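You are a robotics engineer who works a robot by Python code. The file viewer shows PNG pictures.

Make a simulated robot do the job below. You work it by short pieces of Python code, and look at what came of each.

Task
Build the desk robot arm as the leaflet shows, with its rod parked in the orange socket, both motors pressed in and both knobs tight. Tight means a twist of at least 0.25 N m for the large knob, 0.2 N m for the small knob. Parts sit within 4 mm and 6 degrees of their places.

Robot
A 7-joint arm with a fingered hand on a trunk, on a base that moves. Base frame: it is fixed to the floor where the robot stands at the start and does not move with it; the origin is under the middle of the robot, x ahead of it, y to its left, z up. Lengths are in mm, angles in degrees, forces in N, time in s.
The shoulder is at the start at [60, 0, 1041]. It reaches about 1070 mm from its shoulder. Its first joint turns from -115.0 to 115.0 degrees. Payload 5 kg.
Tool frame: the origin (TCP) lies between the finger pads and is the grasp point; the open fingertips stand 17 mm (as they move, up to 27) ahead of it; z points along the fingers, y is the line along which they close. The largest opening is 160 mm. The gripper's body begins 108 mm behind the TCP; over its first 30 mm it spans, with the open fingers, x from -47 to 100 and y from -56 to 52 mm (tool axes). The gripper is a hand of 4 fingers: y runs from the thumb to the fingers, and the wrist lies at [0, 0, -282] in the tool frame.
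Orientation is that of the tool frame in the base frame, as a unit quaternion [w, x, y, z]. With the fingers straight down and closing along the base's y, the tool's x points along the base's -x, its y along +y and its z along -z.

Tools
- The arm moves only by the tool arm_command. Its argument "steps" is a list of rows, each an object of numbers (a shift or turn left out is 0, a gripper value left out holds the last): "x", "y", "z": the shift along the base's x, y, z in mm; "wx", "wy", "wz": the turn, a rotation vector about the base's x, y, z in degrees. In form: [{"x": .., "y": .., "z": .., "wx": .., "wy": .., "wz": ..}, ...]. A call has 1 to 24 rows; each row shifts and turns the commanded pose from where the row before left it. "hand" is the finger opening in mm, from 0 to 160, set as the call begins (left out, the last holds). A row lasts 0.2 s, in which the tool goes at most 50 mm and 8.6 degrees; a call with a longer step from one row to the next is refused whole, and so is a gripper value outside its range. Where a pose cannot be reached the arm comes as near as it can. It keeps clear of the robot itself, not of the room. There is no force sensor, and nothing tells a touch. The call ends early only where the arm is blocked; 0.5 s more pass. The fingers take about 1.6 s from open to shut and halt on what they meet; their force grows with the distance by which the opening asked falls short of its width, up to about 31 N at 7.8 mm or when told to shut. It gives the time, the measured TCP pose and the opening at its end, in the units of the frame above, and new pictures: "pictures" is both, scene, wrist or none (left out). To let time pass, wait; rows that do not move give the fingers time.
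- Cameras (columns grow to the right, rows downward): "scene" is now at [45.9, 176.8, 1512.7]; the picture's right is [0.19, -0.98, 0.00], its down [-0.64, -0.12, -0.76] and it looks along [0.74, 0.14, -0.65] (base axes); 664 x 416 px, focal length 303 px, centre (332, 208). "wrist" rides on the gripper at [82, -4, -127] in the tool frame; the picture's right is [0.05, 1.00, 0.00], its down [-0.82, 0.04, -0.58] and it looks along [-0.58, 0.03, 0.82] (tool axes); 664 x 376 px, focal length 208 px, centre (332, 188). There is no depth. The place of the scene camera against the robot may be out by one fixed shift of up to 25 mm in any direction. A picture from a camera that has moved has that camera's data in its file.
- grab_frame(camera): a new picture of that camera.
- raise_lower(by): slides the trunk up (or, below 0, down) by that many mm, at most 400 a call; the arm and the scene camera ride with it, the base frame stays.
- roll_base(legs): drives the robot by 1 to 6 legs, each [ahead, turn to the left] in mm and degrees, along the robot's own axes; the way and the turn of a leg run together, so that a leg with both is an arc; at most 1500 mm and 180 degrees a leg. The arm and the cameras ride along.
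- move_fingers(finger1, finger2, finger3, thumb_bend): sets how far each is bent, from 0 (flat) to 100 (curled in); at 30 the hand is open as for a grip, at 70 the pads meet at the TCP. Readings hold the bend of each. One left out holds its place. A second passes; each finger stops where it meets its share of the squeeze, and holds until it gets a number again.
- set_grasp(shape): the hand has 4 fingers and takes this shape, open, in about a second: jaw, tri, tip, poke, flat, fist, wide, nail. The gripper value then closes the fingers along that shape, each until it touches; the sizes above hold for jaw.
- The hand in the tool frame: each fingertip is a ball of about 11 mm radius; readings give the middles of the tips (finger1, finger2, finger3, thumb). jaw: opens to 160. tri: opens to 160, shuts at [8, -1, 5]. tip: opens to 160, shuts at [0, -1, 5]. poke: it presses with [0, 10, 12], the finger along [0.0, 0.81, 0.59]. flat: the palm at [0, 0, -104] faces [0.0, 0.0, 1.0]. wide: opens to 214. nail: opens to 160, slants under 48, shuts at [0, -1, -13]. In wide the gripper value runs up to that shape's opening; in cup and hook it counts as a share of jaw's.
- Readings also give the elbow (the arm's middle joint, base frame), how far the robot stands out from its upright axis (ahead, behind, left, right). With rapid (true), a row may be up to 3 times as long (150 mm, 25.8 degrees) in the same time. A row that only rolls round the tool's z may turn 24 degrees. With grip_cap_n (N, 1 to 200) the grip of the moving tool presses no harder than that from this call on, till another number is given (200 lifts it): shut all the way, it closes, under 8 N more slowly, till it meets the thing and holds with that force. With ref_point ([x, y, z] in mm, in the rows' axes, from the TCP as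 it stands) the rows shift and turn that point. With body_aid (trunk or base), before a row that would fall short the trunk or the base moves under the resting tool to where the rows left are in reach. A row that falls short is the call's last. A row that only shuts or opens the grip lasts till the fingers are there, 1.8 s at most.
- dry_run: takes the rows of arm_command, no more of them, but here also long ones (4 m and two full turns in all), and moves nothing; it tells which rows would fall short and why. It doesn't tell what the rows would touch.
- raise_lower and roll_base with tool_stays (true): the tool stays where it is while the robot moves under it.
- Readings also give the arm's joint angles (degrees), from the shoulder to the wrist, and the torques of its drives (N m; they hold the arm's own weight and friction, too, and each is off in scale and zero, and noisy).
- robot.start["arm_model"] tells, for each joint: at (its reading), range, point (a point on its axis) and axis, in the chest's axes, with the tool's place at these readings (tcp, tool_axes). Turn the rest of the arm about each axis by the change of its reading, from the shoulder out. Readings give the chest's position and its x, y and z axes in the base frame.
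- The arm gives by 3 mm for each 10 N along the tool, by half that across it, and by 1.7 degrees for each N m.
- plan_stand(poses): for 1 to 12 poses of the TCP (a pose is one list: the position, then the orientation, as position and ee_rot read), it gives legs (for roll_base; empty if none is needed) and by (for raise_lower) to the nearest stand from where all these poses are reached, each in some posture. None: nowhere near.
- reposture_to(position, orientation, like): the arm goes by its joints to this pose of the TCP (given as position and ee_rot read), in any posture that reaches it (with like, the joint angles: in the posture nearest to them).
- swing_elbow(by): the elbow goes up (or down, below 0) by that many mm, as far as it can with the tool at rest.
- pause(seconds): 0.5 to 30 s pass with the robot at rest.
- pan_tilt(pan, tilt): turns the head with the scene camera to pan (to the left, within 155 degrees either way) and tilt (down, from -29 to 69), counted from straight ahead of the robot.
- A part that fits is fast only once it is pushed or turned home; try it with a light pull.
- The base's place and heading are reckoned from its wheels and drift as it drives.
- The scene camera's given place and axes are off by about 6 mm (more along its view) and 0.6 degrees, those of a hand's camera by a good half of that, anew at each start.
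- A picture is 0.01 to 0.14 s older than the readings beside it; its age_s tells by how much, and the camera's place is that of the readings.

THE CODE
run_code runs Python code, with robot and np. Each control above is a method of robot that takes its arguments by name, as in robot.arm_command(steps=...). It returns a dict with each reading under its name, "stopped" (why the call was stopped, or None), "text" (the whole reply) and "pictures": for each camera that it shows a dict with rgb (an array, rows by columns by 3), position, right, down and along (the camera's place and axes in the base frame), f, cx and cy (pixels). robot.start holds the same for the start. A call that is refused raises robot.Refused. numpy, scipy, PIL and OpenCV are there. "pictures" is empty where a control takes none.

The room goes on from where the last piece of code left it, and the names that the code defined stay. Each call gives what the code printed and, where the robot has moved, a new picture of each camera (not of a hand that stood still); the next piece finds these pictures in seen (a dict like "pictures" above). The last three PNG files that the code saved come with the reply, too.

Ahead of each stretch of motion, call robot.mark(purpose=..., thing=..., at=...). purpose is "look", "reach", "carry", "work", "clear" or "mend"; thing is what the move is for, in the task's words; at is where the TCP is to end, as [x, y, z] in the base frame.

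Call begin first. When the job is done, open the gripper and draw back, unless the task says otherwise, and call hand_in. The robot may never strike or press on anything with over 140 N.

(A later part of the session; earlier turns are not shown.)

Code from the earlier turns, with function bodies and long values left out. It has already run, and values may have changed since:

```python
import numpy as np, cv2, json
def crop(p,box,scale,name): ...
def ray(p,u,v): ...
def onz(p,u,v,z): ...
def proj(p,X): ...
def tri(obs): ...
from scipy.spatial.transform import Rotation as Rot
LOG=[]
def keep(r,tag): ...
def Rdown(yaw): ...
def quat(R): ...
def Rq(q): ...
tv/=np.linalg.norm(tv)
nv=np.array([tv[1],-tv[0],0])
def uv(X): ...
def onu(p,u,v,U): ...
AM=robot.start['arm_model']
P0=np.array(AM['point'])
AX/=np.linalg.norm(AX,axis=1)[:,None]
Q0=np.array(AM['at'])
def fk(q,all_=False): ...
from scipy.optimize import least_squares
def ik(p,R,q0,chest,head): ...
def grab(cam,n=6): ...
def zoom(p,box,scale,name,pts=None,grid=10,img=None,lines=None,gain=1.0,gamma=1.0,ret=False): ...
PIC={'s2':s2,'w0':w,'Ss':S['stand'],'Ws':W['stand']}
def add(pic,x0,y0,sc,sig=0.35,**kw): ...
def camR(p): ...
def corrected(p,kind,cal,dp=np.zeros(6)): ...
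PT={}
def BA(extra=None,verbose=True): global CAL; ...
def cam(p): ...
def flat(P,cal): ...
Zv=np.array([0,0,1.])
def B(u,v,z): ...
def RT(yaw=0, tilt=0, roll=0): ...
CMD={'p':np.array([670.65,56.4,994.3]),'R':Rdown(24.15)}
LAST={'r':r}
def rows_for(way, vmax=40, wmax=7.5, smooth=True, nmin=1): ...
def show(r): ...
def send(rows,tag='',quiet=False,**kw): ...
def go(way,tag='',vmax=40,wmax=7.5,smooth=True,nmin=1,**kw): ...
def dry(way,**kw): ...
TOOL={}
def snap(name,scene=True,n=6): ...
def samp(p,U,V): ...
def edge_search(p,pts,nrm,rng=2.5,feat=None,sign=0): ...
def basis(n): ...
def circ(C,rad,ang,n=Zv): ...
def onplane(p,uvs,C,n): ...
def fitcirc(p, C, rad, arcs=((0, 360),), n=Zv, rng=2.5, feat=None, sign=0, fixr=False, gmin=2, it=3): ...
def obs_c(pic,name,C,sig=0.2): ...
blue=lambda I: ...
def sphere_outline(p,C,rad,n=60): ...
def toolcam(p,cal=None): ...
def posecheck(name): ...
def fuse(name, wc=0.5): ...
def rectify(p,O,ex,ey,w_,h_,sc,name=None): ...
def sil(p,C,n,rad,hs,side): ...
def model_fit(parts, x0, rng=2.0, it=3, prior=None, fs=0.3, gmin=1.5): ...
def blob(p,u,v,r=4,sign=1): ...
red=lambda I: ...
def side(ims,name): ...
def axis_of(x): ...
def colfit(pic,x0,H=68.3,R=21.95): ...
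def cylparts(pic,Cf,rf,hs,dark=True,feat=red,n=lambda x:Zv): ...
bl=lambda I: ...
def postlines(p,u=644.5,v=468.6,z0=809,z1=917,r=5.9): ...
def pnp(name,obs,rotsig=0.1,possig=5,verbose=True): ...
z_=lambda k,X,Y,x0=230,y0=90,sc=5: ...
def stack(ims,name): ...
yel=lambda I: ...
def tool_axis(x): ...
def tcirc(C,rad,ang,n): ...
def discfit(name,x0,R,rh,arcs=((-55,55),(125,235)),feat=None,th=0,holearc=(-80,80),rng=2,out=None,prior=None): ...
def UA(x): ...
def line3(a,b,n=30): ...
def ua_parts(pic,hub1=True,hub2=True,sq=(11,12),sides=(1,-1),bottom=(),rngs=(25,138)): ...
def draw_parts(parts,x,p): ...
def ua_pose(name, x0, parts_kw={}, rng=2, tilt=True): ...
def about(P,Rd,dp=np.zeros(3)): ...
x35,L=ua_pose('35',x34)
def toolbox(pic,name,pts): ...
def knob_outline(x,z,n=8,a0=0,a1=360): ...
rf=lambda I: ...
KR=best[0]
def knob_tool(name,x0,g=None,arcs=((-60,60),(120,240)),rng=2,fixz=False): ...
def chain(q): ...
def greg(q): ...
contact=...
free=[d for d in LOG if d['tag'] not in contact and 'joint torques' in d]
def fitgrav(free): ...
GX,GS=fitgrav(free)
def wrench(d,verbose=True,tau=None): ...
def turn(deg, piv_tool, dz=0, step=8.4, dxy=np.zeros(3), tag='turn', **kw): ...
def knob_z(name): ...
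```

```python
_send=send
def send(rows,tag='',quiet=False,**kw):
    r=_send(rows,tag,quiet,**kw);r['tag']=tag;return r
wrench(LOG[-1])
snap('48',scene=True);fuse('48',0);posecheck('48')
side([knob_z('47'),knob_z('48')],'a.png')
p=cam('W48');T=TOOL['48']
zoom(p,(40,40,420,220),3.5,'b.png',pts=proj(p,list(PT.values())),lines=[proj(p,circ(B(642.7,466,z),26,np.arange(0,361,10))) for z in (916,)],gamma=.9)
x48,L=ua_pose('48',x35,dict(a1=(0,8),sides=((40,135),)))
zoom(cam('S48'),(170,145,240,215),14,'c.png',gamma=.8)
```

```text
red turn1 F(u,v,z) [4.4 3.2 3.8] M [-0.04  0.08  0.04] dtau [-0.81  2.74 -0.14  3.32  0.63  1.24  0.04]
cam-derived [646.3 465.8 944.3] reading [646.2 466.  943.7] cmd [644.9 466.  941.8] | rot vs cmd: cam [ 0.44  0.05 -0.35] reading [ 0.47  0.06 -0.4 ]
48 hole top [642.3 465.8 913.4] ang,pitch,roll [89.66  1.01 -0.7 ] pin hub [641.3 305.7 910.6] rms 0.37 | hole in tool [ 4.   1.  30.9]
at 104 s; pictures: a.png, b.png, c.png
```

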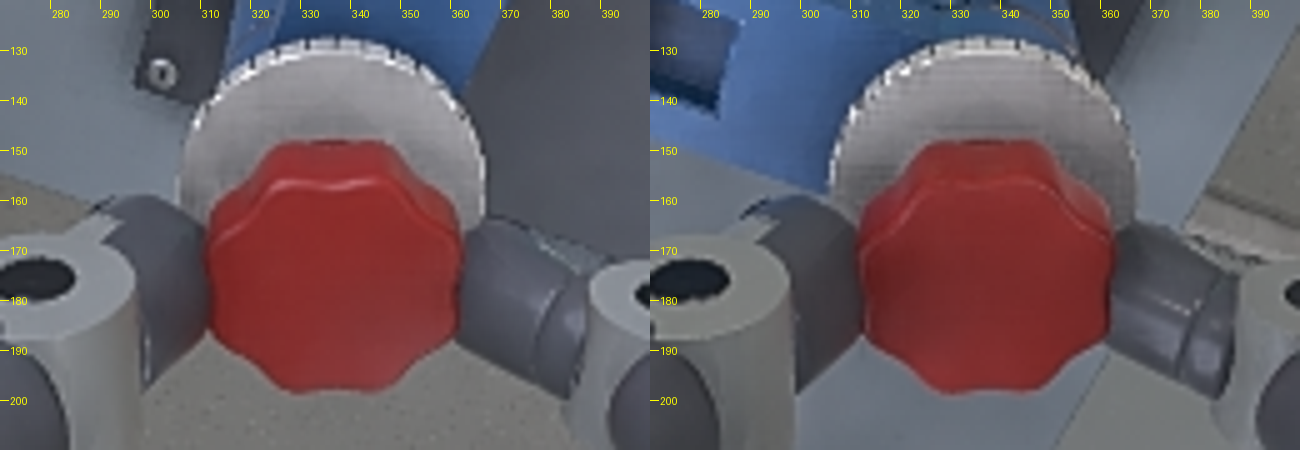

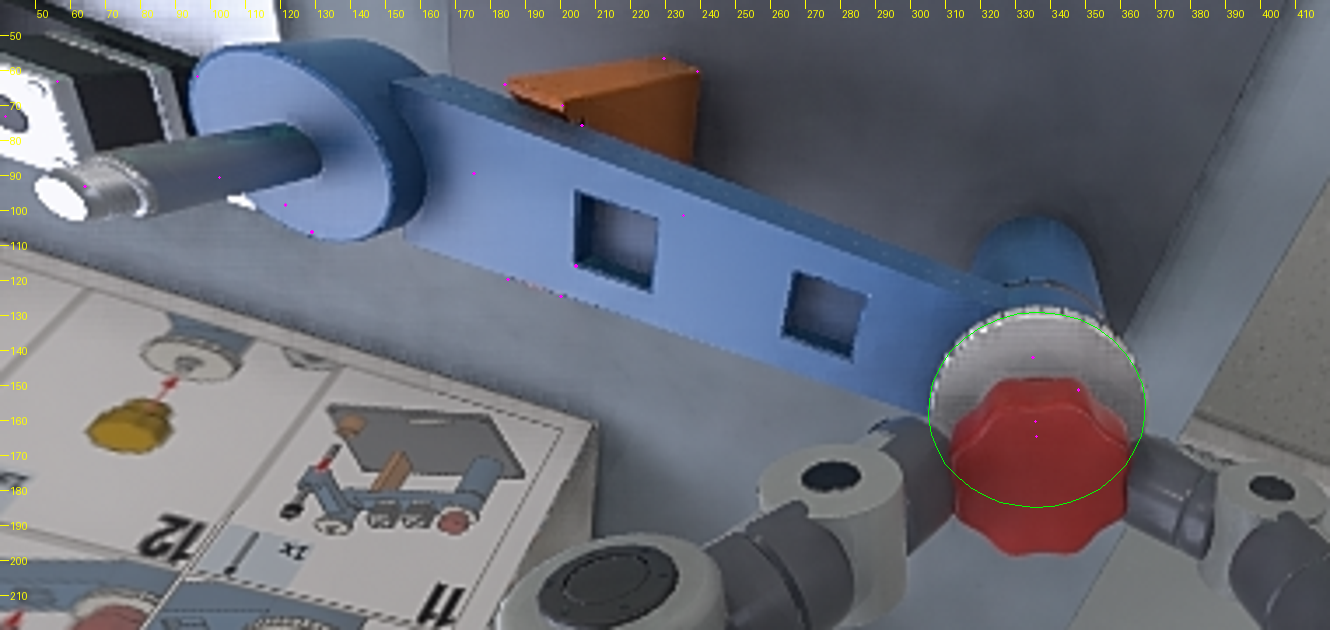

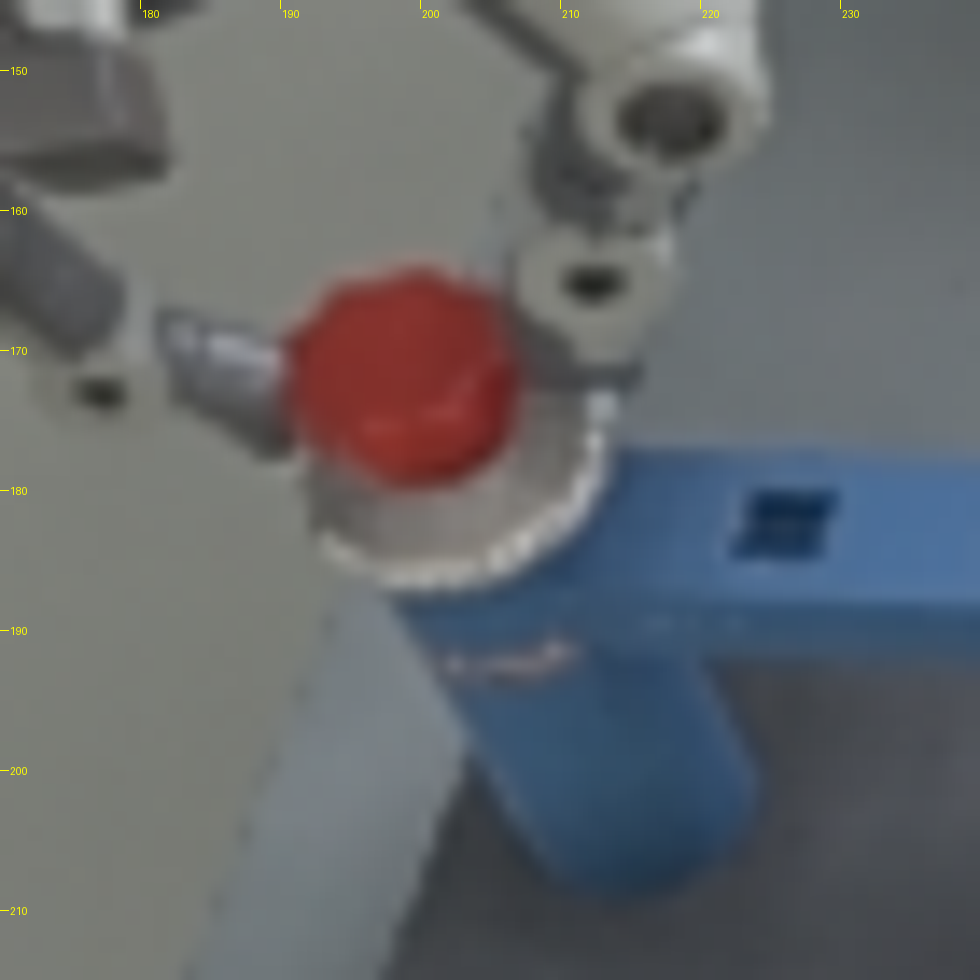

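```python
r=turn(232,(1.6,1.1),dz=-1.0,step=18,tag='red turn2',rapid=True)
snap('49',scene=True);fuse('49',0);posecheck('49')
side([knob_z('48'),knob_z('49')],'a.png')
p=cam('W49');T=TOOL['49']
zoom(p,(200,40,560,220),3.5,'b.png',pts=proj(p,list(PT.values())),lines=[proj(p,circ(B(642.7,466,z),26,np.arange(0,361,10))) for z in (916,)],gamma=.9)
```

```text
t 107.4 uvz [640.4 468.8 942.4] err [-1.9  0.5  1.6] rot err [ 0.03  0.34 -0.09] open 33.1 stopped None
  q [-50.9, 45.5, -2.0, 59.0, -24.9, 90.2, 146.2] tau [1.83, -29.68, -3.13, -10.22, -0.92, -0.52, 0.11] chest z 1041.1
  tips [[29.9, 95.1, 4.1], [0.9, 25.9, 5.8], [-29.2, 95.1, 4.7], [0.0, -27.4, 3.3]] [27.0, 63.0, 26.0, 62.0]
red turn2 F(u,v,z) [-2.9  1.6  2.5] M [0.02 0.04 0.03] dtau [ 1.88  1.59 -2.16  0.78 -0.91 -0.53  0.03]
cam-derived [640.2 469.5 942.6] reading [640.4 468.8 942.4] cmd [642.3 468.3 940.8] | rot vs cmd: cam [-0.    0.34 -0.04] reading [ 0.03  0.34 -0.09]
at 107 s; pictures: scene, wrist, a.png, b.png
```

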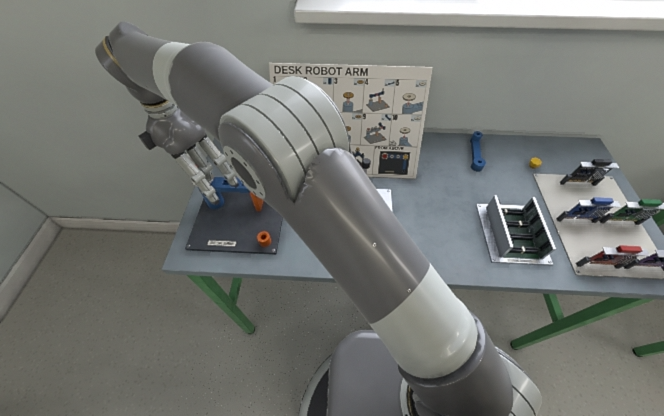

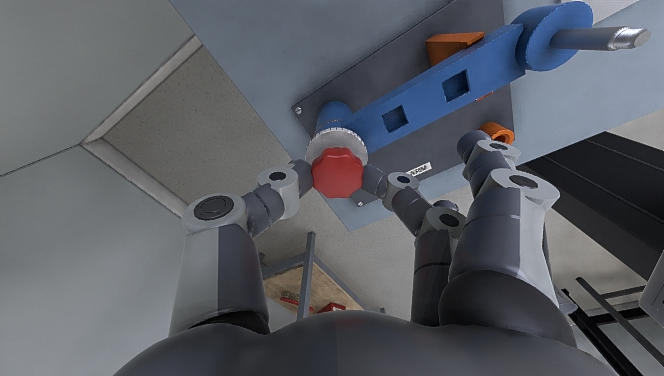

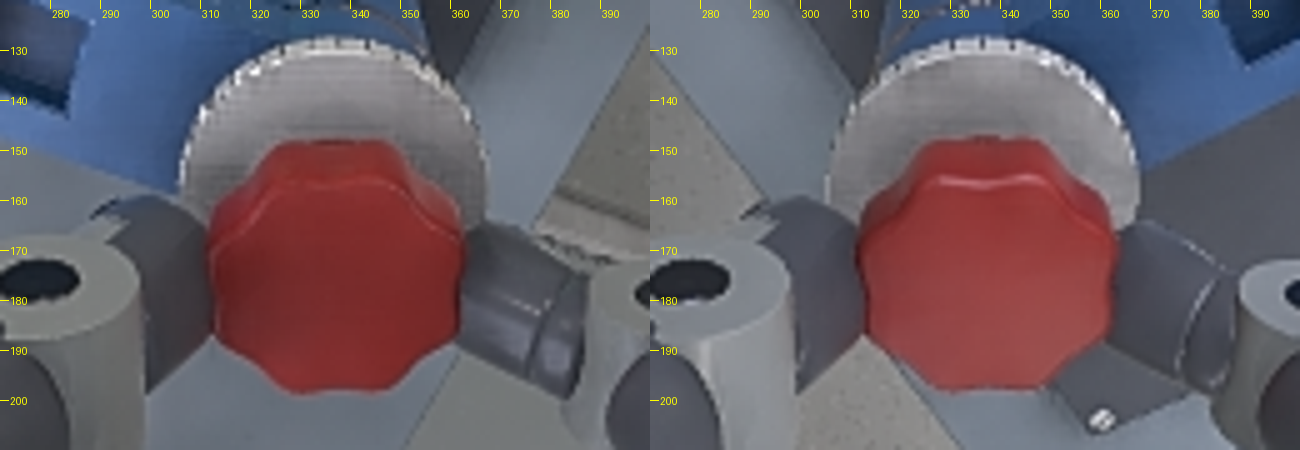

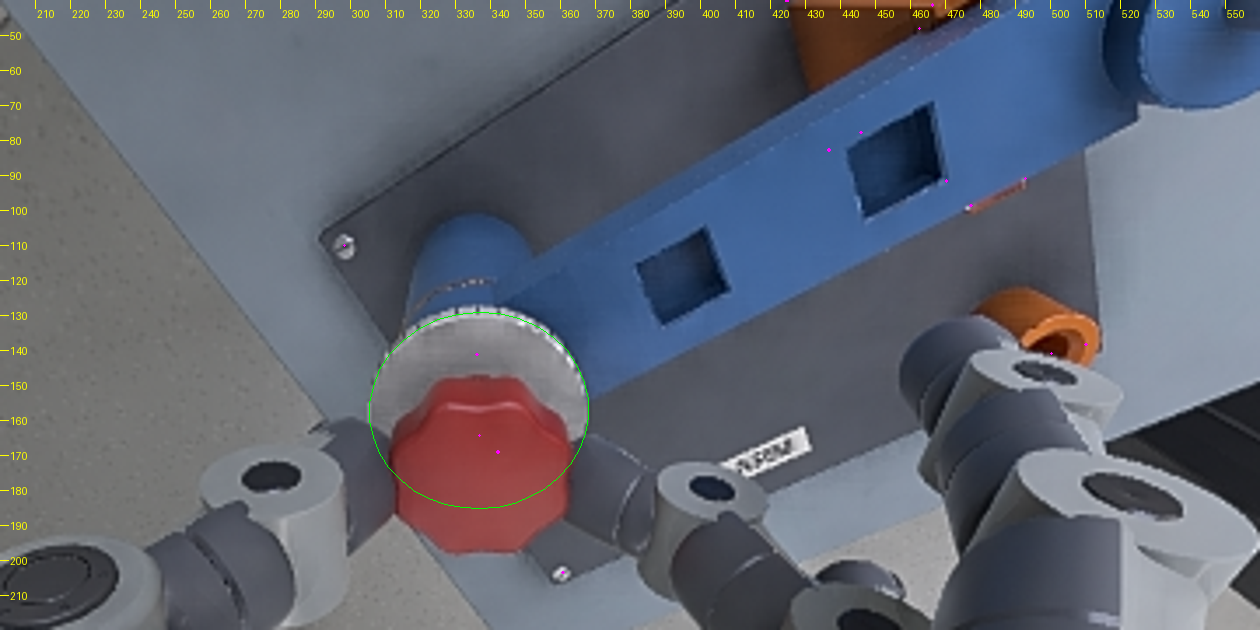

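```python
PA=B(643.2,466.0,0)
def yaw_now(): return PSI['v']
PSI={'v':108-90-232}
def rewind(deg,axis,z,hand,piv=(0,0.5),tag='rewind'):
    # open, then turn back anticlockwise while centring the pinch on the axis
    r=send([dict(x=0)],tag+' open',hand=hand,quiet=True)
    cur=CMD['p']+CMD['R'].apply([piv[0],piv[1],0]);d=np.r_[(axis-cur)[:2],z-CMD['p'][2]]
    r=turn(-deg,piv,step=24,dxy=d,tag=tag,rapid=True);PSI['v']+=deg;return r
r=rewind(326,PA,942.0,54)
snap('50',scene=True);fuse('50');posecheck('50')
k50,a=knob_tool('50',[0,0.5,-0.5,0,0,22.5-11],arcs=((0,360),),rng=3)
T=TOOL['50'];print('knob top',uv(T['fp']+T['fR'].apply(k50[:3])))
p=cam('W50')
for zz in (938,940,942,944):
    x,rms,E=model_fit([(p,lambda x:knob_outline([x[0],x[1],0,KR[3],KR[4],x[2]],zz,a0=40,a1=180),{})],[642.75,466.05,-322%45],rng=3);print(zz,np.round(x,2),round(rms,2))
side([a,knob_z('50')],'a.png')
```

```text
t 112.4 uvz [641.5 466.5 942.4] err [-2.2  0.3  0.4] rot err [-0.06  0.15  0.48] open 55.7 stopped None
  q [-23.4, 57.1, 59.2, 59.4, -78.0, 101.9, -163.1] tau [-0.14, -30.13, 7.86, -7.85, 0.09, 0.13, 0.07] chest z 1040.7
  tips [[30.4, 123.9, -15.1], [0.1, 38.0, 5.9], [-29.6, 123.9, -15.0], [0.2, -40.3, 3.4]] [2.0, 56.0, 2.0, 56.0]
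rewind F(u,v,z) [-0.3  0.3  0. ] M [ 0.06 -0.09 -0.  ] dtau [-0.09  0.01 -0.54 -0.27 -0.02  0.11 -0.01]
cam-derived [643.1 466.5 942.3] reading [641.5 466.5 942.4] cmd [643.7 466.2 942. ] | rot vs cmd: cam [-0.03  0.11  0.45] reading [-0.06  0.15  0.48]
50 knob top (tool) [ 2.06  0.57 -4.1 ] tilt [0.9 0.1] phase 29.3 rms 0.22
knob top [643.3 464.4 946.4]
938 [640.4  470.53  37.73] 0.27
940 [641.07 469.04  37.66] 0.19
942 [641.76 467.52  37.79] 0.19
944 [642.47 466.    37.76] 0.18
at 112 s; pictures: scene, wrist, a.png
```

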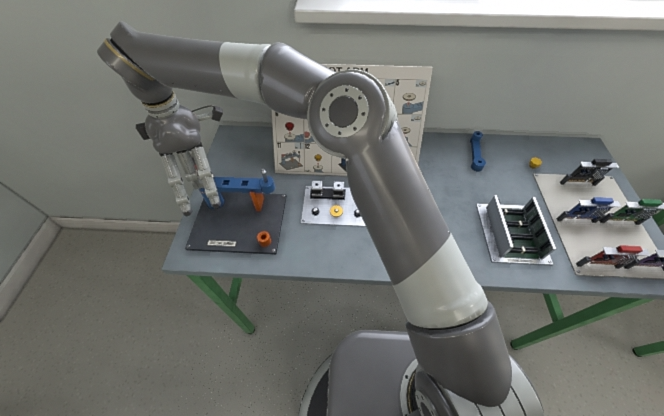

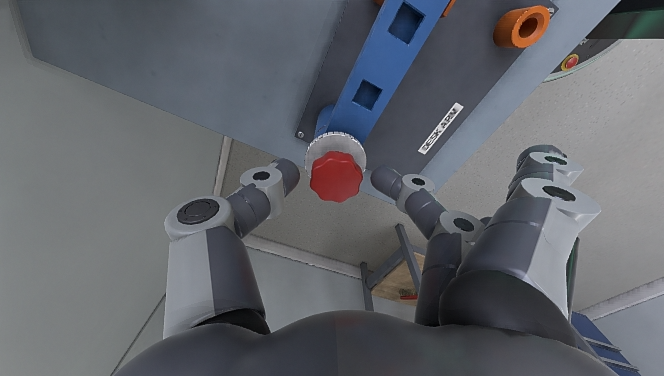

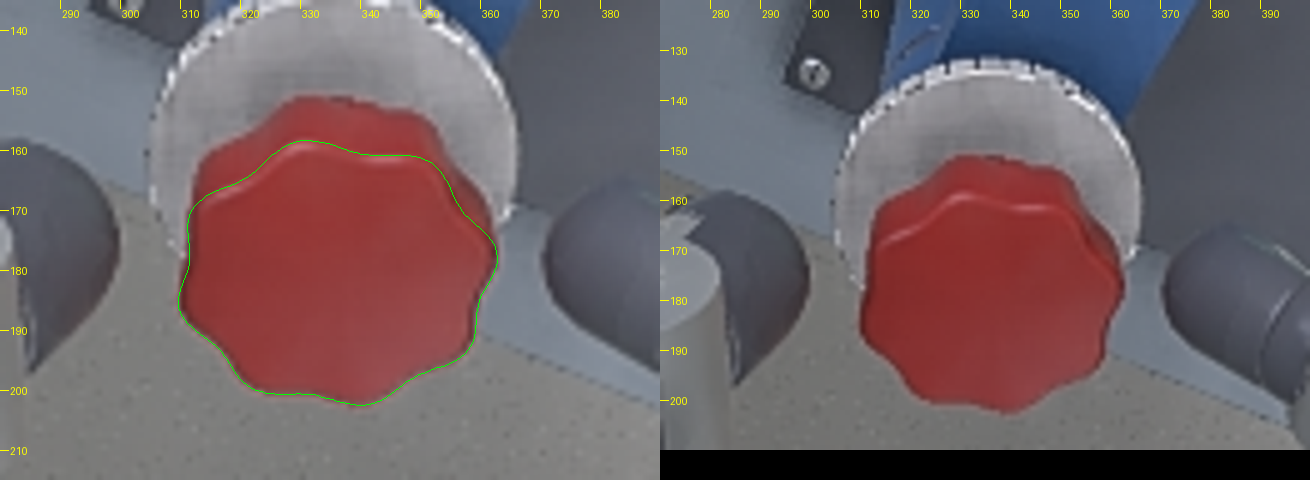

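```python
def knobtop(name,g,axis_uv,z0,ph0):
    p=cam('W'+name);a=(PSI['v']+0)%360   # far side as seen from the camera
    f=lambda x:knob_outline([axis_uv[0]+x[2]*np.cos(np.radians(a+90)),axis_uv[1]+x[2]*np.sin(np.radians(a+90)),0,g[3],g[4],x[1]],x[0],a0=a-70,a1=a+70)
    best=None
    for ph in (0,11,22,33):
        for dz in (0,-2.5):
            x,rms,E=model_fit([(p,f,{})],[z0+dz,ph,0],rng=3)
            if best is None or rms<best[1]: best=(x,rms)
    print(name,'knob top z',round(best[0][0],2),'phase',round(best[0][1]%45,1),'side',round(best[0][2],2),'rms',round(best[1],2));return best[0]
knobtop('50',KR,(642.75,466.05),944,38)
r=send([dict(x=0)]*2,'grip red',hand=0);wrench(r)
r=turn(338,(0,0.5),dz=-2.0,step=20,tag='red turn3',rapid=True);PSI['v']-=338
snap('51',scene=False);fuse('51',0);posecheck('51')
knobtop('51',KR,(642.75,466.05),942.5,38)
side([knob_z('50'),knob_z('51')],'a.png')
```

```text
50 knob top z 944.08 phase 37.7 side 0.29 rms 0.15
t 114.1 uvz [642.8 466.2 941.3] err [-0.9  0.  -0.7] rot err [0.   0.   0.01] open 34.8 stopped None
  q [-23.4, 57.1, 59.0, 59.4, -77.9, 101.9, -162.7] tau [-0.36, -30.87, 8.44, -8.56, -0.02, -0.17, 0.1] chest z 1040.7
  tips [[29.8, 115.2, -6.9], [0.2, 26.0, 5.4], [-30.5, 115.2, -6.9], [-0.1, -28.7, 2.8]] [10.0, 62.0, 10.0, 61.0]
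grip red F(u,v,z) [-1.  -1.  -1.2] M [ 0.1  -0.06  0.03] dtau [-0.31 -0.71  0.06 -0.96 -0.13 -0.19  0.02]
t 118.0 uvz [641.8 467.9 940.5] err [-1.8  1.6  0.5] rot err [-0.02 -0.11 -0.35] open 33.7 stopped None
  q [-34.4, 48.4, 30.8, 59.8, -50.7, 92.2, 170.0] tau [-0.4, -31.93, 4.48, -11.76, -0.02, -0.32, 0.07] chest z 1042.5
  tips [[30.2, 94.3, 3.8], [0.2, 26.0, 5.4], [-29.8, 94.6, 4.1], [0.0, -27.2, 2.9]] [27.0, 63.0, 27.0, 62.0]
red turn3 F(u,v,z) [-1.2 -1.7 -2.1] M [ 0.09 -0.08 -0.  ] dtau [-0.35 -1.17  0.31 -1.61 -0.05 -0.34 -0.01]
cam-derived [641.8 467.8 940.2] reading [641.8 467.9 940.5] cmd [643.6 466.3 940. ] | rot vs cmd: cam [-0.04 -0.07 -0.32] reading [-0.02 -0.11 -0.35]
51 knob top z 944.74 phase 11.6 side 0.18 rms 0.09
at 118 s; pictures: scene, wrist, a.png
```

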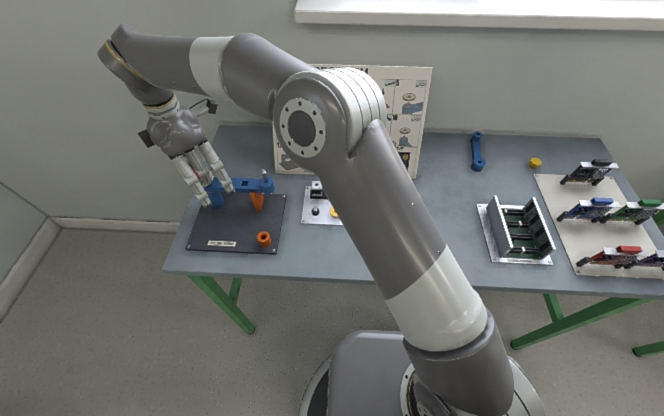

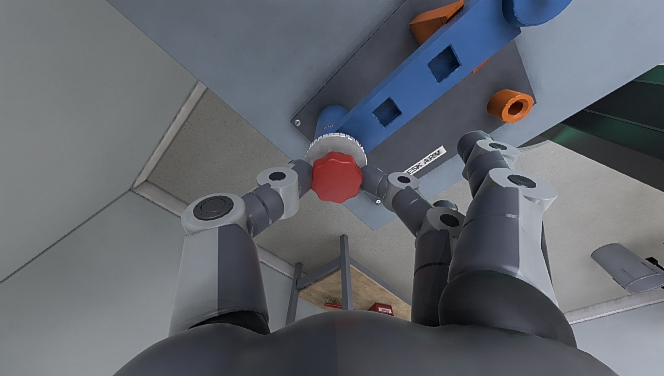

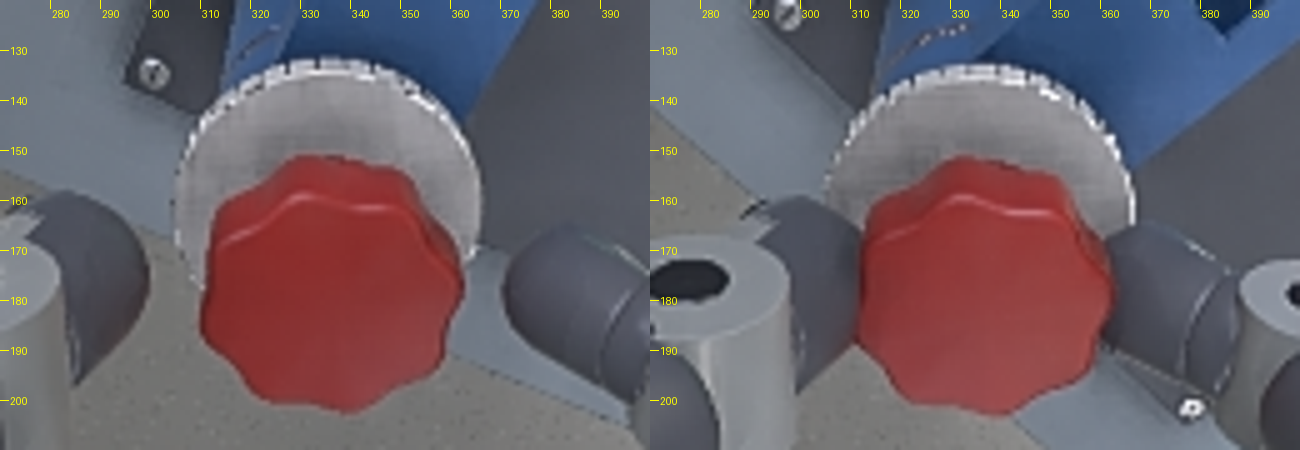

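```python
def knobgap(name,psi,g,axis_uv,zd,Rd,z0,th=6):
    p=cam('W'+name);a=psi%360
    # disc: near bottom edge against blue/dark, and its side extremes
    f=lambda x:circ(B(x[0],x[1],zd-th),Rd,np.arange(a+180-50,a+180+50,2.))
    f2=lambda x:circ(B(x[0],x[1],zd),Rd,np.arange(a+180+66,a+180+82,2.))
    f3=lambda x:circ(B(x[0],x[1],zd),Rd,np.arange(a+180-82,a+180-66,2.))
    xd,rms,E=model_fit([(p,ff,dict(feat=red,sign=-1 if False else 0)) for ff in (f,f2,f3)],list(axis_uv),rng=3)
    sv=PSI['v'];PSI['v']=psi;print('  disc axis',np.round(xd,1),round(rms,2),end=' ');x=knobtop(name,g,xd,z0,0);PSI['v']=sv
    return xd,x
for nm,psi,z0 in (('46',108,955),('47',108,945),('48',18,945),('49',-214,944),('50',112,944),('51',-226,942.5)):
    knobgap(nm,psi,KR,(642.75,466.05),916,25.9,z0)
```

```text
disc axis [642.  466.7] 0.35 46 knob top z 953.13 phase 42.2 side -0.29 rms 0.16
  disc axis [643.  465.5] 0.2 47 knob top z 944.41 phase 44.2 side 0.1 rms 0.1
  disc axis [643.3 466.4] 0.36 48 knob top z 944.97 phase 44.9 side 0.12 rms 0.17
  disc axis [642.2 466.5] 0.28 49 knob top z 943.74 phase 38.3 side -0.12 rms 0.3
  disc axis [642.6 466.1] 0.19 50 knob top z 943.92 phase 37.7 side 0.16 rms 0.16
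  disc axis [641.3 467.3] 0.19 51 knob top z 942.48 phase 11.7 side 0.03 rms 0.18
at 118 s; pictures: none, as the robot has not moved
```

```python
def stroke(back,fwd,z,dz,name,cap=18,axis=None,g=None,zd=916,Rd=25.9,hand=50,ztop=None,step=20):
    axis=PA if axis is None else axis;g=KR if g is None else g
    rewind(back,axis,z,hand)
    r=send([dict(x=0)]*2,'grip knob',hand=0,grip_cap_n=cap,quiet=True)
    r=turn(fwd,(0,0.5),dz=dz,step=step,tag='knob turn',rapid=True);PSI['v']-=fwd
    snap(name,scene=False);fuse(name,0.3)
    return knobgap(name,PSI['v'],g,uv(axis)[:2]-[0.45,0],zd,Rd,z+dz+1.5)
stroke(338,334,941.2,-1.5,'52')
side([knob_z('51'),knob_z('52')],'a.png')
```

```text
t 123.1 uvz [642.5 465.2 939.7] err [-1.2 -1.  -1.5] rot err [-0.04 -0.11  0.22] open 49.6 stopped None
  q [-23.1, 57.3, 59.5, 59.9, -78.3, 101.7, -162.5] tau [-0.65, -30.55, 8.44, -7.63, 0.1, 0.13, 0.11] chest z 1042.3
  tips [[29.7, 124.2, -15.1], [-0.7, 35.0, 6.0], [-29.8, 124.9, -14.8], [-0.4, -36.7, 3.7]] [1.0, 58.0, 1.0, 58.0]
rewind F(u,v,z) [ 0.4 -0.1 -0.5] M [0.13 0.09 0.03] dtau [-0.6  -0.45 -0.05 -0.1  -0.01  0.11  0.03]
t 128.9 uvz [643.6 466.5 940.4] err [0.1 0.1 0.7] rot err [-0.34  0.05 -0.28] open 32.1 stopped None
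  q [-34.0, 48.8, 31.7, 59.2, -51.7, 93.2, 165.6] tau [-0.01, -29.95, 3.88, -9.95, -0.14, 0.61, 0.12] chest z 1039.8
  tips [[30.0, 97.3, 4.1], [-0.8, 26.0, 5.7], [-30.3, 94.3, 3.9], [0.4, -27.1, 4.2]] [25.0, 62.0, 27.0, 62.0]
knob turn F(u,v,z) [ 0.7  1.5 -0. ] M [ 0.25 -0.02  0.05] dtau [ 0.04  0.86 -0.41  0.14 -0.17  0.58  0.04]
  disc axis [641.7 466. ] 0.28 52 knob top z 941.22 phase 39.8 side 0.01 rms 0.18
at 129 s; pictures: scene, wrist, a.png
```

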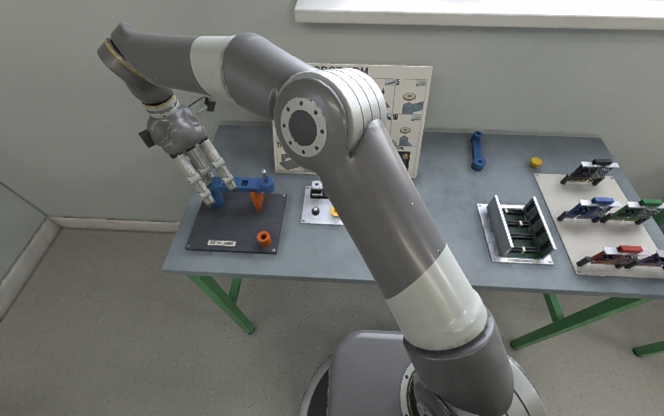

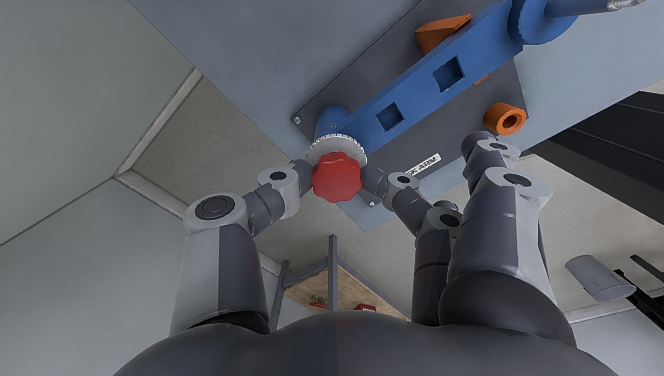

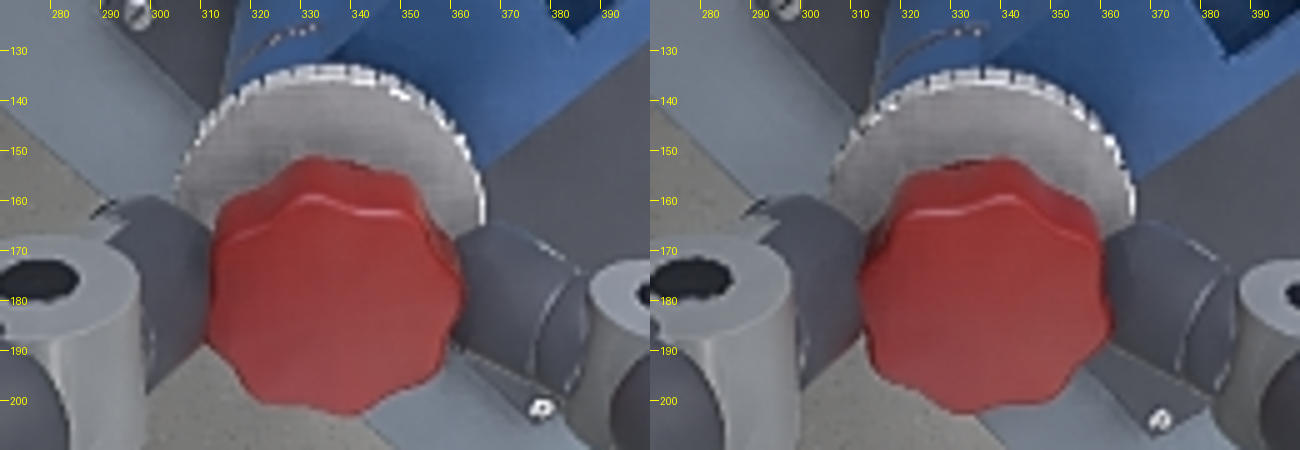

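```python
stroke(334,334,940.0,-1.4,'53')
side([knob_z('52'),knob_z('53')],'a.png')
```

```text
t 134.1 uvz [642.6 466.8 940.6] err [-1.1  0.6  0.6] rot err [ 0.21 -0.08  0.27] open 48.7 stopped None
  q [-23.1, 57.1, 59.2, 60.1, -78.1, 101.3, -162.4] tau [-0.45, -30.17, 7.8, -7.44, -0.04, 0.11, 0.1] chest z 1042.6
  tips [[30.1, 125.3, -14.8], [-0.4, 34.8, 5.8], [-30.8, 123.1, -12.6], [0.6, -37.6, 3.6]] [1.0, 58.0, 2.0, 58.0]
rewind F(u,v,z) [0.2 0.3 0.4] M [0.15 0.12 0.02] dtau [-0.4  -0.1  -0.66  0.14 -0.14  0.09  0.02]
t 139.7 uvz [643.3 466.6 938.5] err [-0.2  0.2 -0.1] rot err [ 0.03  0.23 -0.28] open 32.7 stopped None
  q [-33.0, 49.0, 33.3, 59.8, -52.4, 92.5, 166.3] tau [-0.8, -29.8, 4.61, -10.7, 0.2, -0.13, 0.03] chest z 1041.0
  tips [[30.1, 99.5, 2.5], [0.2, 27.0, 6.9], [-30.2, 95.1, 4.8], [0.8, -28.3, 4.2]] [23.0, 62.0, 26.0, 62.0]
knob turn F(u,v,z) [-0.9 -1.8  0.6] M [ 0.1  -0.23 -0.04] dtau [-0.75  0.91  0.04 -0.7   0.17 -0.15 -0.05]
  disc axis [641.8 466.8] 0.37 53 knob top z 940.04 phase 18.0 side -0.06 rms 0.16
at 140 s; pictures: scene, wrist, a.png
```

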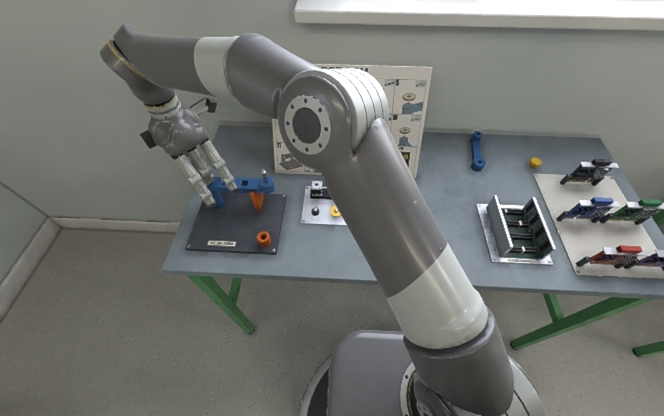

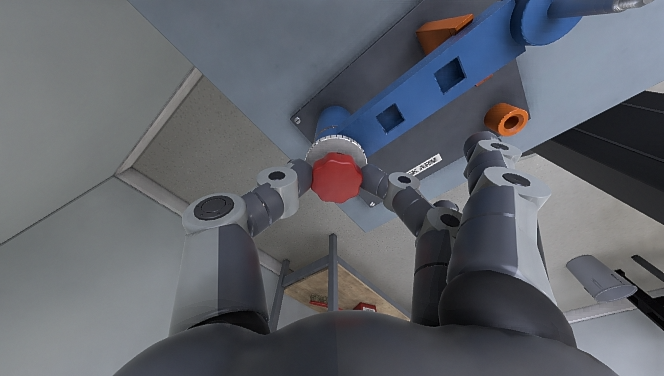

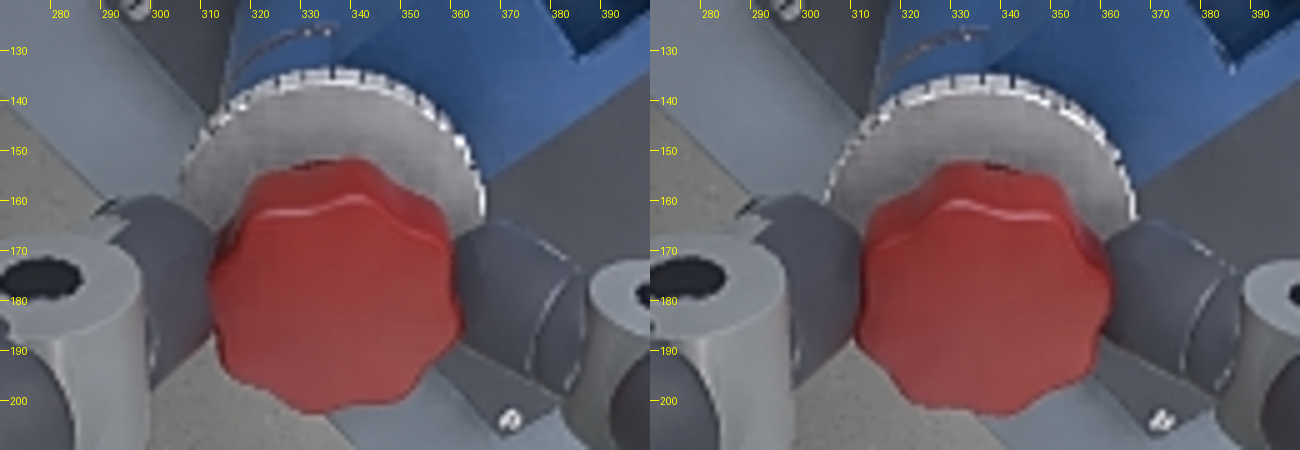

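```python
rewind(334,PA,938.9,50)
r=send([dict(x=0)]*2,'grip knob',hand=0,grip_cap_n=18,quiet=True)
for i in range(2):
    r=turn(167,(0,0.5),dz=-0.65,step=17,tag='knob turn',rapid=True);PSI['v']-=167
    if r['joint torques'][6]-0.08>0.15 or r['stopped']: break
snap('54',scene=False);fuse('54',0.3)
knobgap('54',PSI['v'],KR,(642.75,466.05),916,25.9,938.7)
side([knob_z('53'),knob_z('54')],'a.png')
```

```text
t 144.6 uvz [643.3 466.7 939. ] err [-0.4  0.5  0.1] rot err [0.09 0.21 0.37] open 49.4 stopped None
  q [-22.8, 58.0, 60.7, 59.7, -79.7, 102.2, -162.7] tau [-0.33, -30.26, 8.2, -7.11, 0.11, 0.1, 0.07] chest z 1041.3
  tips [[30.6, 125.3, -14.6], [-0.5, 35.0, 6.2], [-30.6, 124.6, -15.0], [-0.4, -37.5, 4.2]] [2.0, 58.0, 1.0, 58.0]
rewind F(u,v,z) [0.3 0.3 0.3] M [ 0.05  0.06 -0.01] dtau [-0.28 -0.11 -0.46  0.24 -0.    0.08 -0.01]
t 148.8 uvz [641.2 466.  936.8] err [-1.6  0.3 -1.4] rot err [-0.03 -0.11  0.28] open 30.9 stopped None
  q [-25.4, 54.6, 52.4, 60.2, -70.8, 98.2, 3.8] tau [-1.97, -29.85, 9.02, -7.78, 0.79, -0.05, 0.44] chest z 1041.2
  tips [[29.5, 96.6, 3.6], [0.1, 24.6, 6.4], [-30.4, 94.3, 4.1], [0.3, -27.0, 3.7]] [25.0, 63.0, 27.0, 62.0]
knob turn F(u,v,z) [ 2.4 -2.7  0.9] M [-0.01  0.11  0.36] dtau [-1.92  0.58  1.46  0.75  0.83  0.14  0.36]
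  disc axis [642.6 465.9] 0.2 54 knob top z 939.44 phase 36.4 side -0.33 rms 0.19
at 149 s; pictures: scene, wrist, a.png
```

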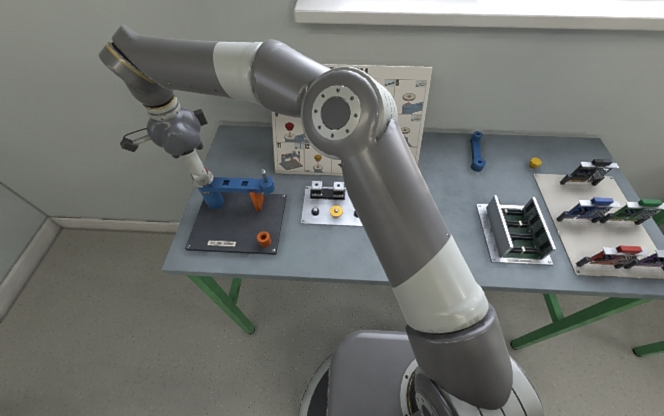

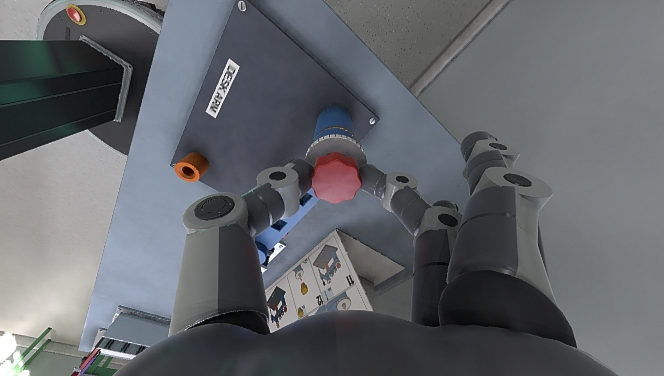

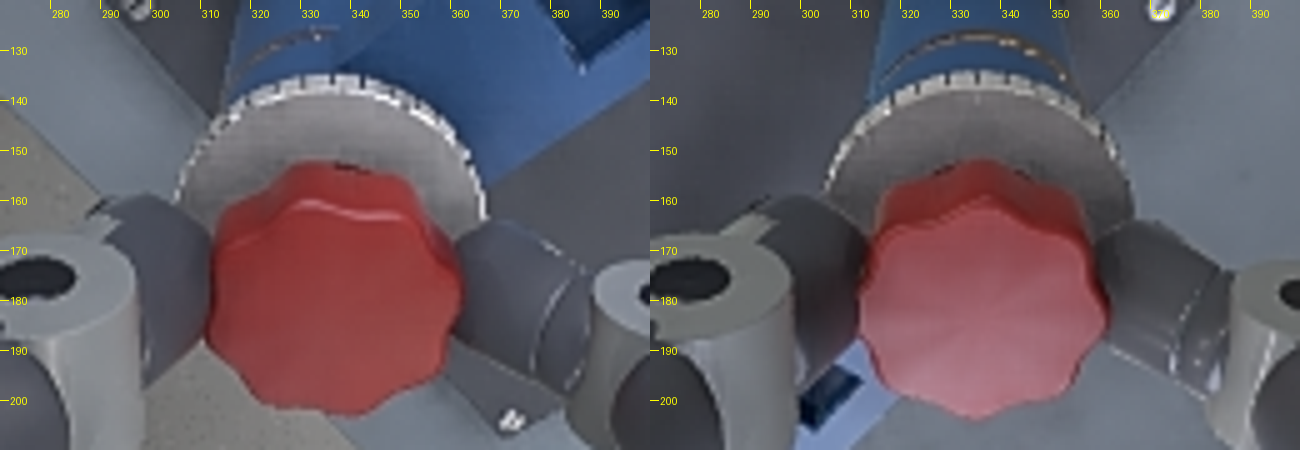

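```python
r=send([dict(x=0)],'firm',hand=0,grip_cap_n=25,quiet=True);wrench(r)
r=turn(6,(0,0.5),step=3,tag='knob tighten');PSI['v']-=6
snap('55',scene=False);fuse('55',0.3)
knobgap('55',PSI['v'],KR,(642.75,466.05),916,25.9,939.4)
side([knob_z('54'),knob_z('55')],'a.png')
```

```text
firm F(u,v,z) [ 1.9 -2.2  0.7] M [-0.06 -0.01  0.42] dtau [-1.36  0.55  1.11  0.43  0.8   0.2   0.42]
t 150.0 uvz [641.1 465.8 936.6] err [-1.7  0.  -1.6] rot err [ 0.07 -0.14  0.8 ] open 30.5 stopped None
  q [-25.5, 54.3, 51.9, 60.4, -70.2, 97.7, 9.3] tau [-0.82, -29.95, 7.7, -8.84, 0.54, 0.1, 0.47] chest z 1041.2
  tips [[29.5, 96.6, 3.6], [0.1, 24.6, 6.4], [-30.4, 94.3, 4.1], [0.3, -27.0, 3.7]] [25.0, 63.0, 27.0, 62.0]
knob tighten F(u,v,z) [ 0.8 -1.2  0.3] M [-0.02 -0.2   0.4 ] dtau [-0.77  0.46  0.22 -0.24  0.59  0.29  0.39]
  disc axis [642.5 466.2] 0.19 55 knob top z 939.49 phase 31.0 side -0.11 rms 0.32
at 150 s; pictures: scene, wrist, a.png
```

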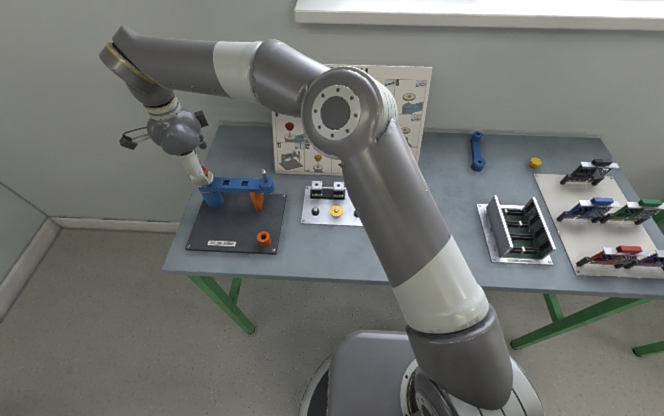

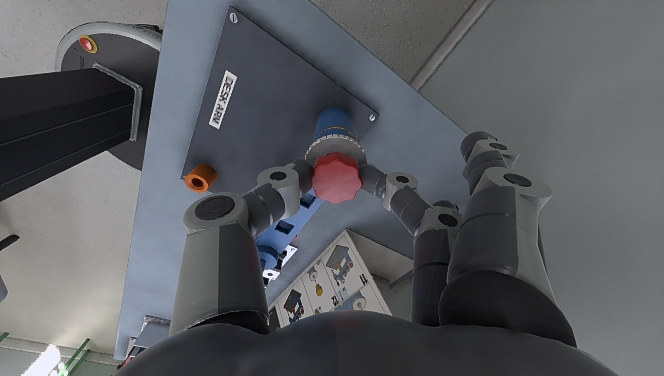

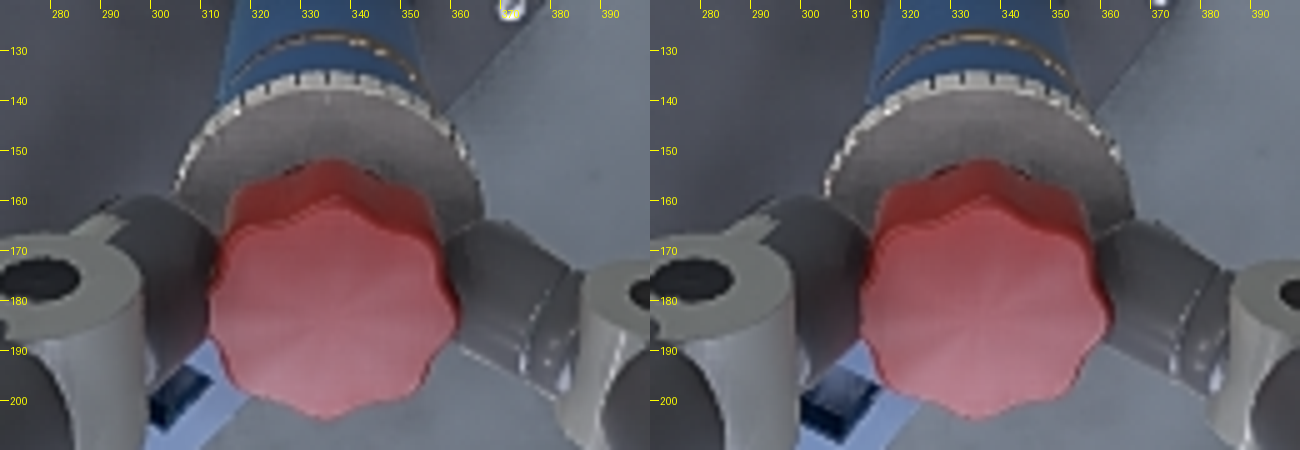

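```python
r=turn(20,(0,0.5),step=5,tag='knob tighten');PSI['v']-=20
snap('56',scene=True);fuse('56',0.3)
knobgap('56',PSI['v'],KR,(642.75,466.05),916,25.9,939.4)
side([knob_z('55'),knob_z('56')],'a.png')
```

```text
t 151.1 uvz [641.1 465.9 936.7] err [-1.6  0.  -1.5] rot err [0.11 0.2  0.76] open 30.5 stopped None
  q [-25.7, 54.1, 51.0, 60.1, -69.1, 97.6, 29.0] tau [-0.38, -31.77, 7.52, -9.32, 0.05, 0.2, 0.57] chest z 1041.1
  tips [[29.5, 96.6, 3.6], [0.1, 24.6, 6.4], [-30.4, 94.3, 4.1], [0.3, -27.0, 3.7]] [25.0, 63.0, 27.0, 62.0]
knob tighten F(u,v,z) [ 0.8 -0.1 -2. ] M [0.14 0.13 0.49] dtau [-0.33 -1.3   0.21 -0.65  0.12  0.38  0.49]
  disc axis [642.3 465.7] 0.36 56 knob top z 939.81 phase 11.6 side 0.02 rms 0.19
at 151 s; pictures: scene, wrist, a.png
```

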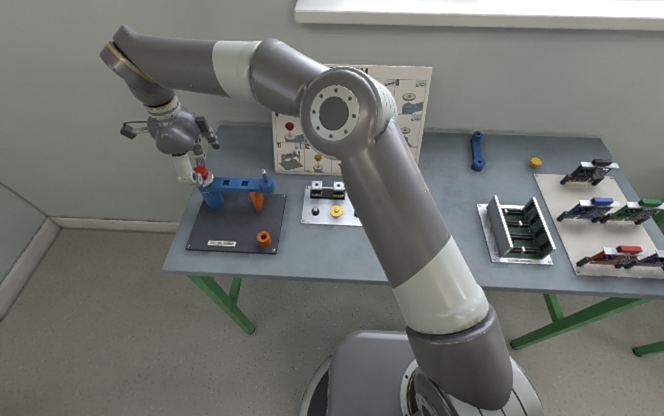

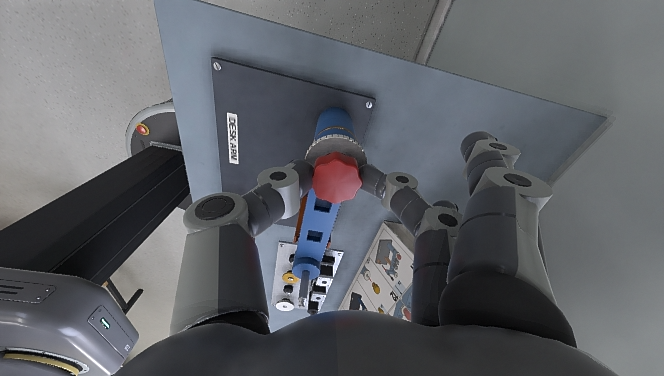

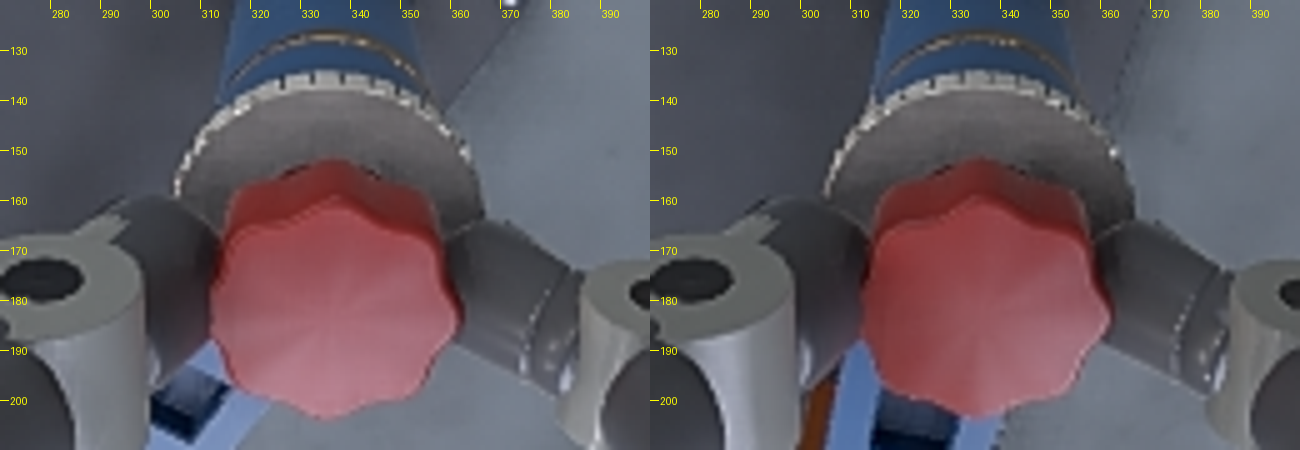

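```python
robot.mark(purpose='clear',thing='large red knob',at=list(B(625,455,985)))
r=send([dict(x=0)],'release red',hand=54,grip_cap_n=200,quiet=True)
r=go([(B(642.7,466,965),None),(B(622,452,990),RT(-84,0))],'clear red')
snap('57');fuse('57')
q=toolcam(PIC['W26'])
def onx(q,u,v,x):
    o,d=ray(q,u,v);return np.round(o+d*(x-o[0])/d[0],1)
print('jaw56 f1 PIP',onx(q,492,174,43),'outer',onx(q,525,181,43),'DIP',onx(q,434,138,42),'thumb IP',onx(q,261,175.5,14),'thumb MP',onx(q,197,211,17),'outer',onx(q,164,226,17))
print('jaw29 f1 PIP',onx(q,473,168.5,43),'outer',onx(q,501,175,43),'thumb MP',onx(q,214,207,17),'outer',onx(q,184,220,17))
zoom(cam('W5'),(60,150,360,350),4,'a.png');zoom(cam('W6'),(0,135,300,345),4,'b.png')
```

```text
t 153.7 uvz [620.1 452.8 990.9] err [-1.9  0.8  0.9] rot err [ 0.26 -0.01  0.22] open 53.5 stopped None
  q [-24.2, 47.7, 51.5, 63.4, -66.6, 100.4, 31.6] tau [-0.39, -28.56, 6.57, -9.42, -0.14, -0.15, 0.06] chest z 1041.1
  tips [[30.6, 123.6, -14.2], [0.0, 37.5, 6.8], [-30.2, 123.2, -15.3], [0.2, -39.9, 4.5]] [2.0, 57.0, 2.0, 56.0]
jaw56 f1 PIP [ 43.  62. -55.] outer [ 43.   72.6 -59.4] DIP [ 42.   54.5 -14.2] thumb IP [ 14.  -47.1 -18.4] thumb MP [ 17.  -65.6 -56.2] outer [ 17.  -74.  -66.2]
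jaw29 f1 PIP [ 43.   56.3 -50.9] outer [ 43.   65.5 -55.5] thumb MP [ 17.  -59.3 -52.9] outer [ 17.  -68.  -62.3]
at 154 s; pictures: scene, wrist, a.png, b.png
```

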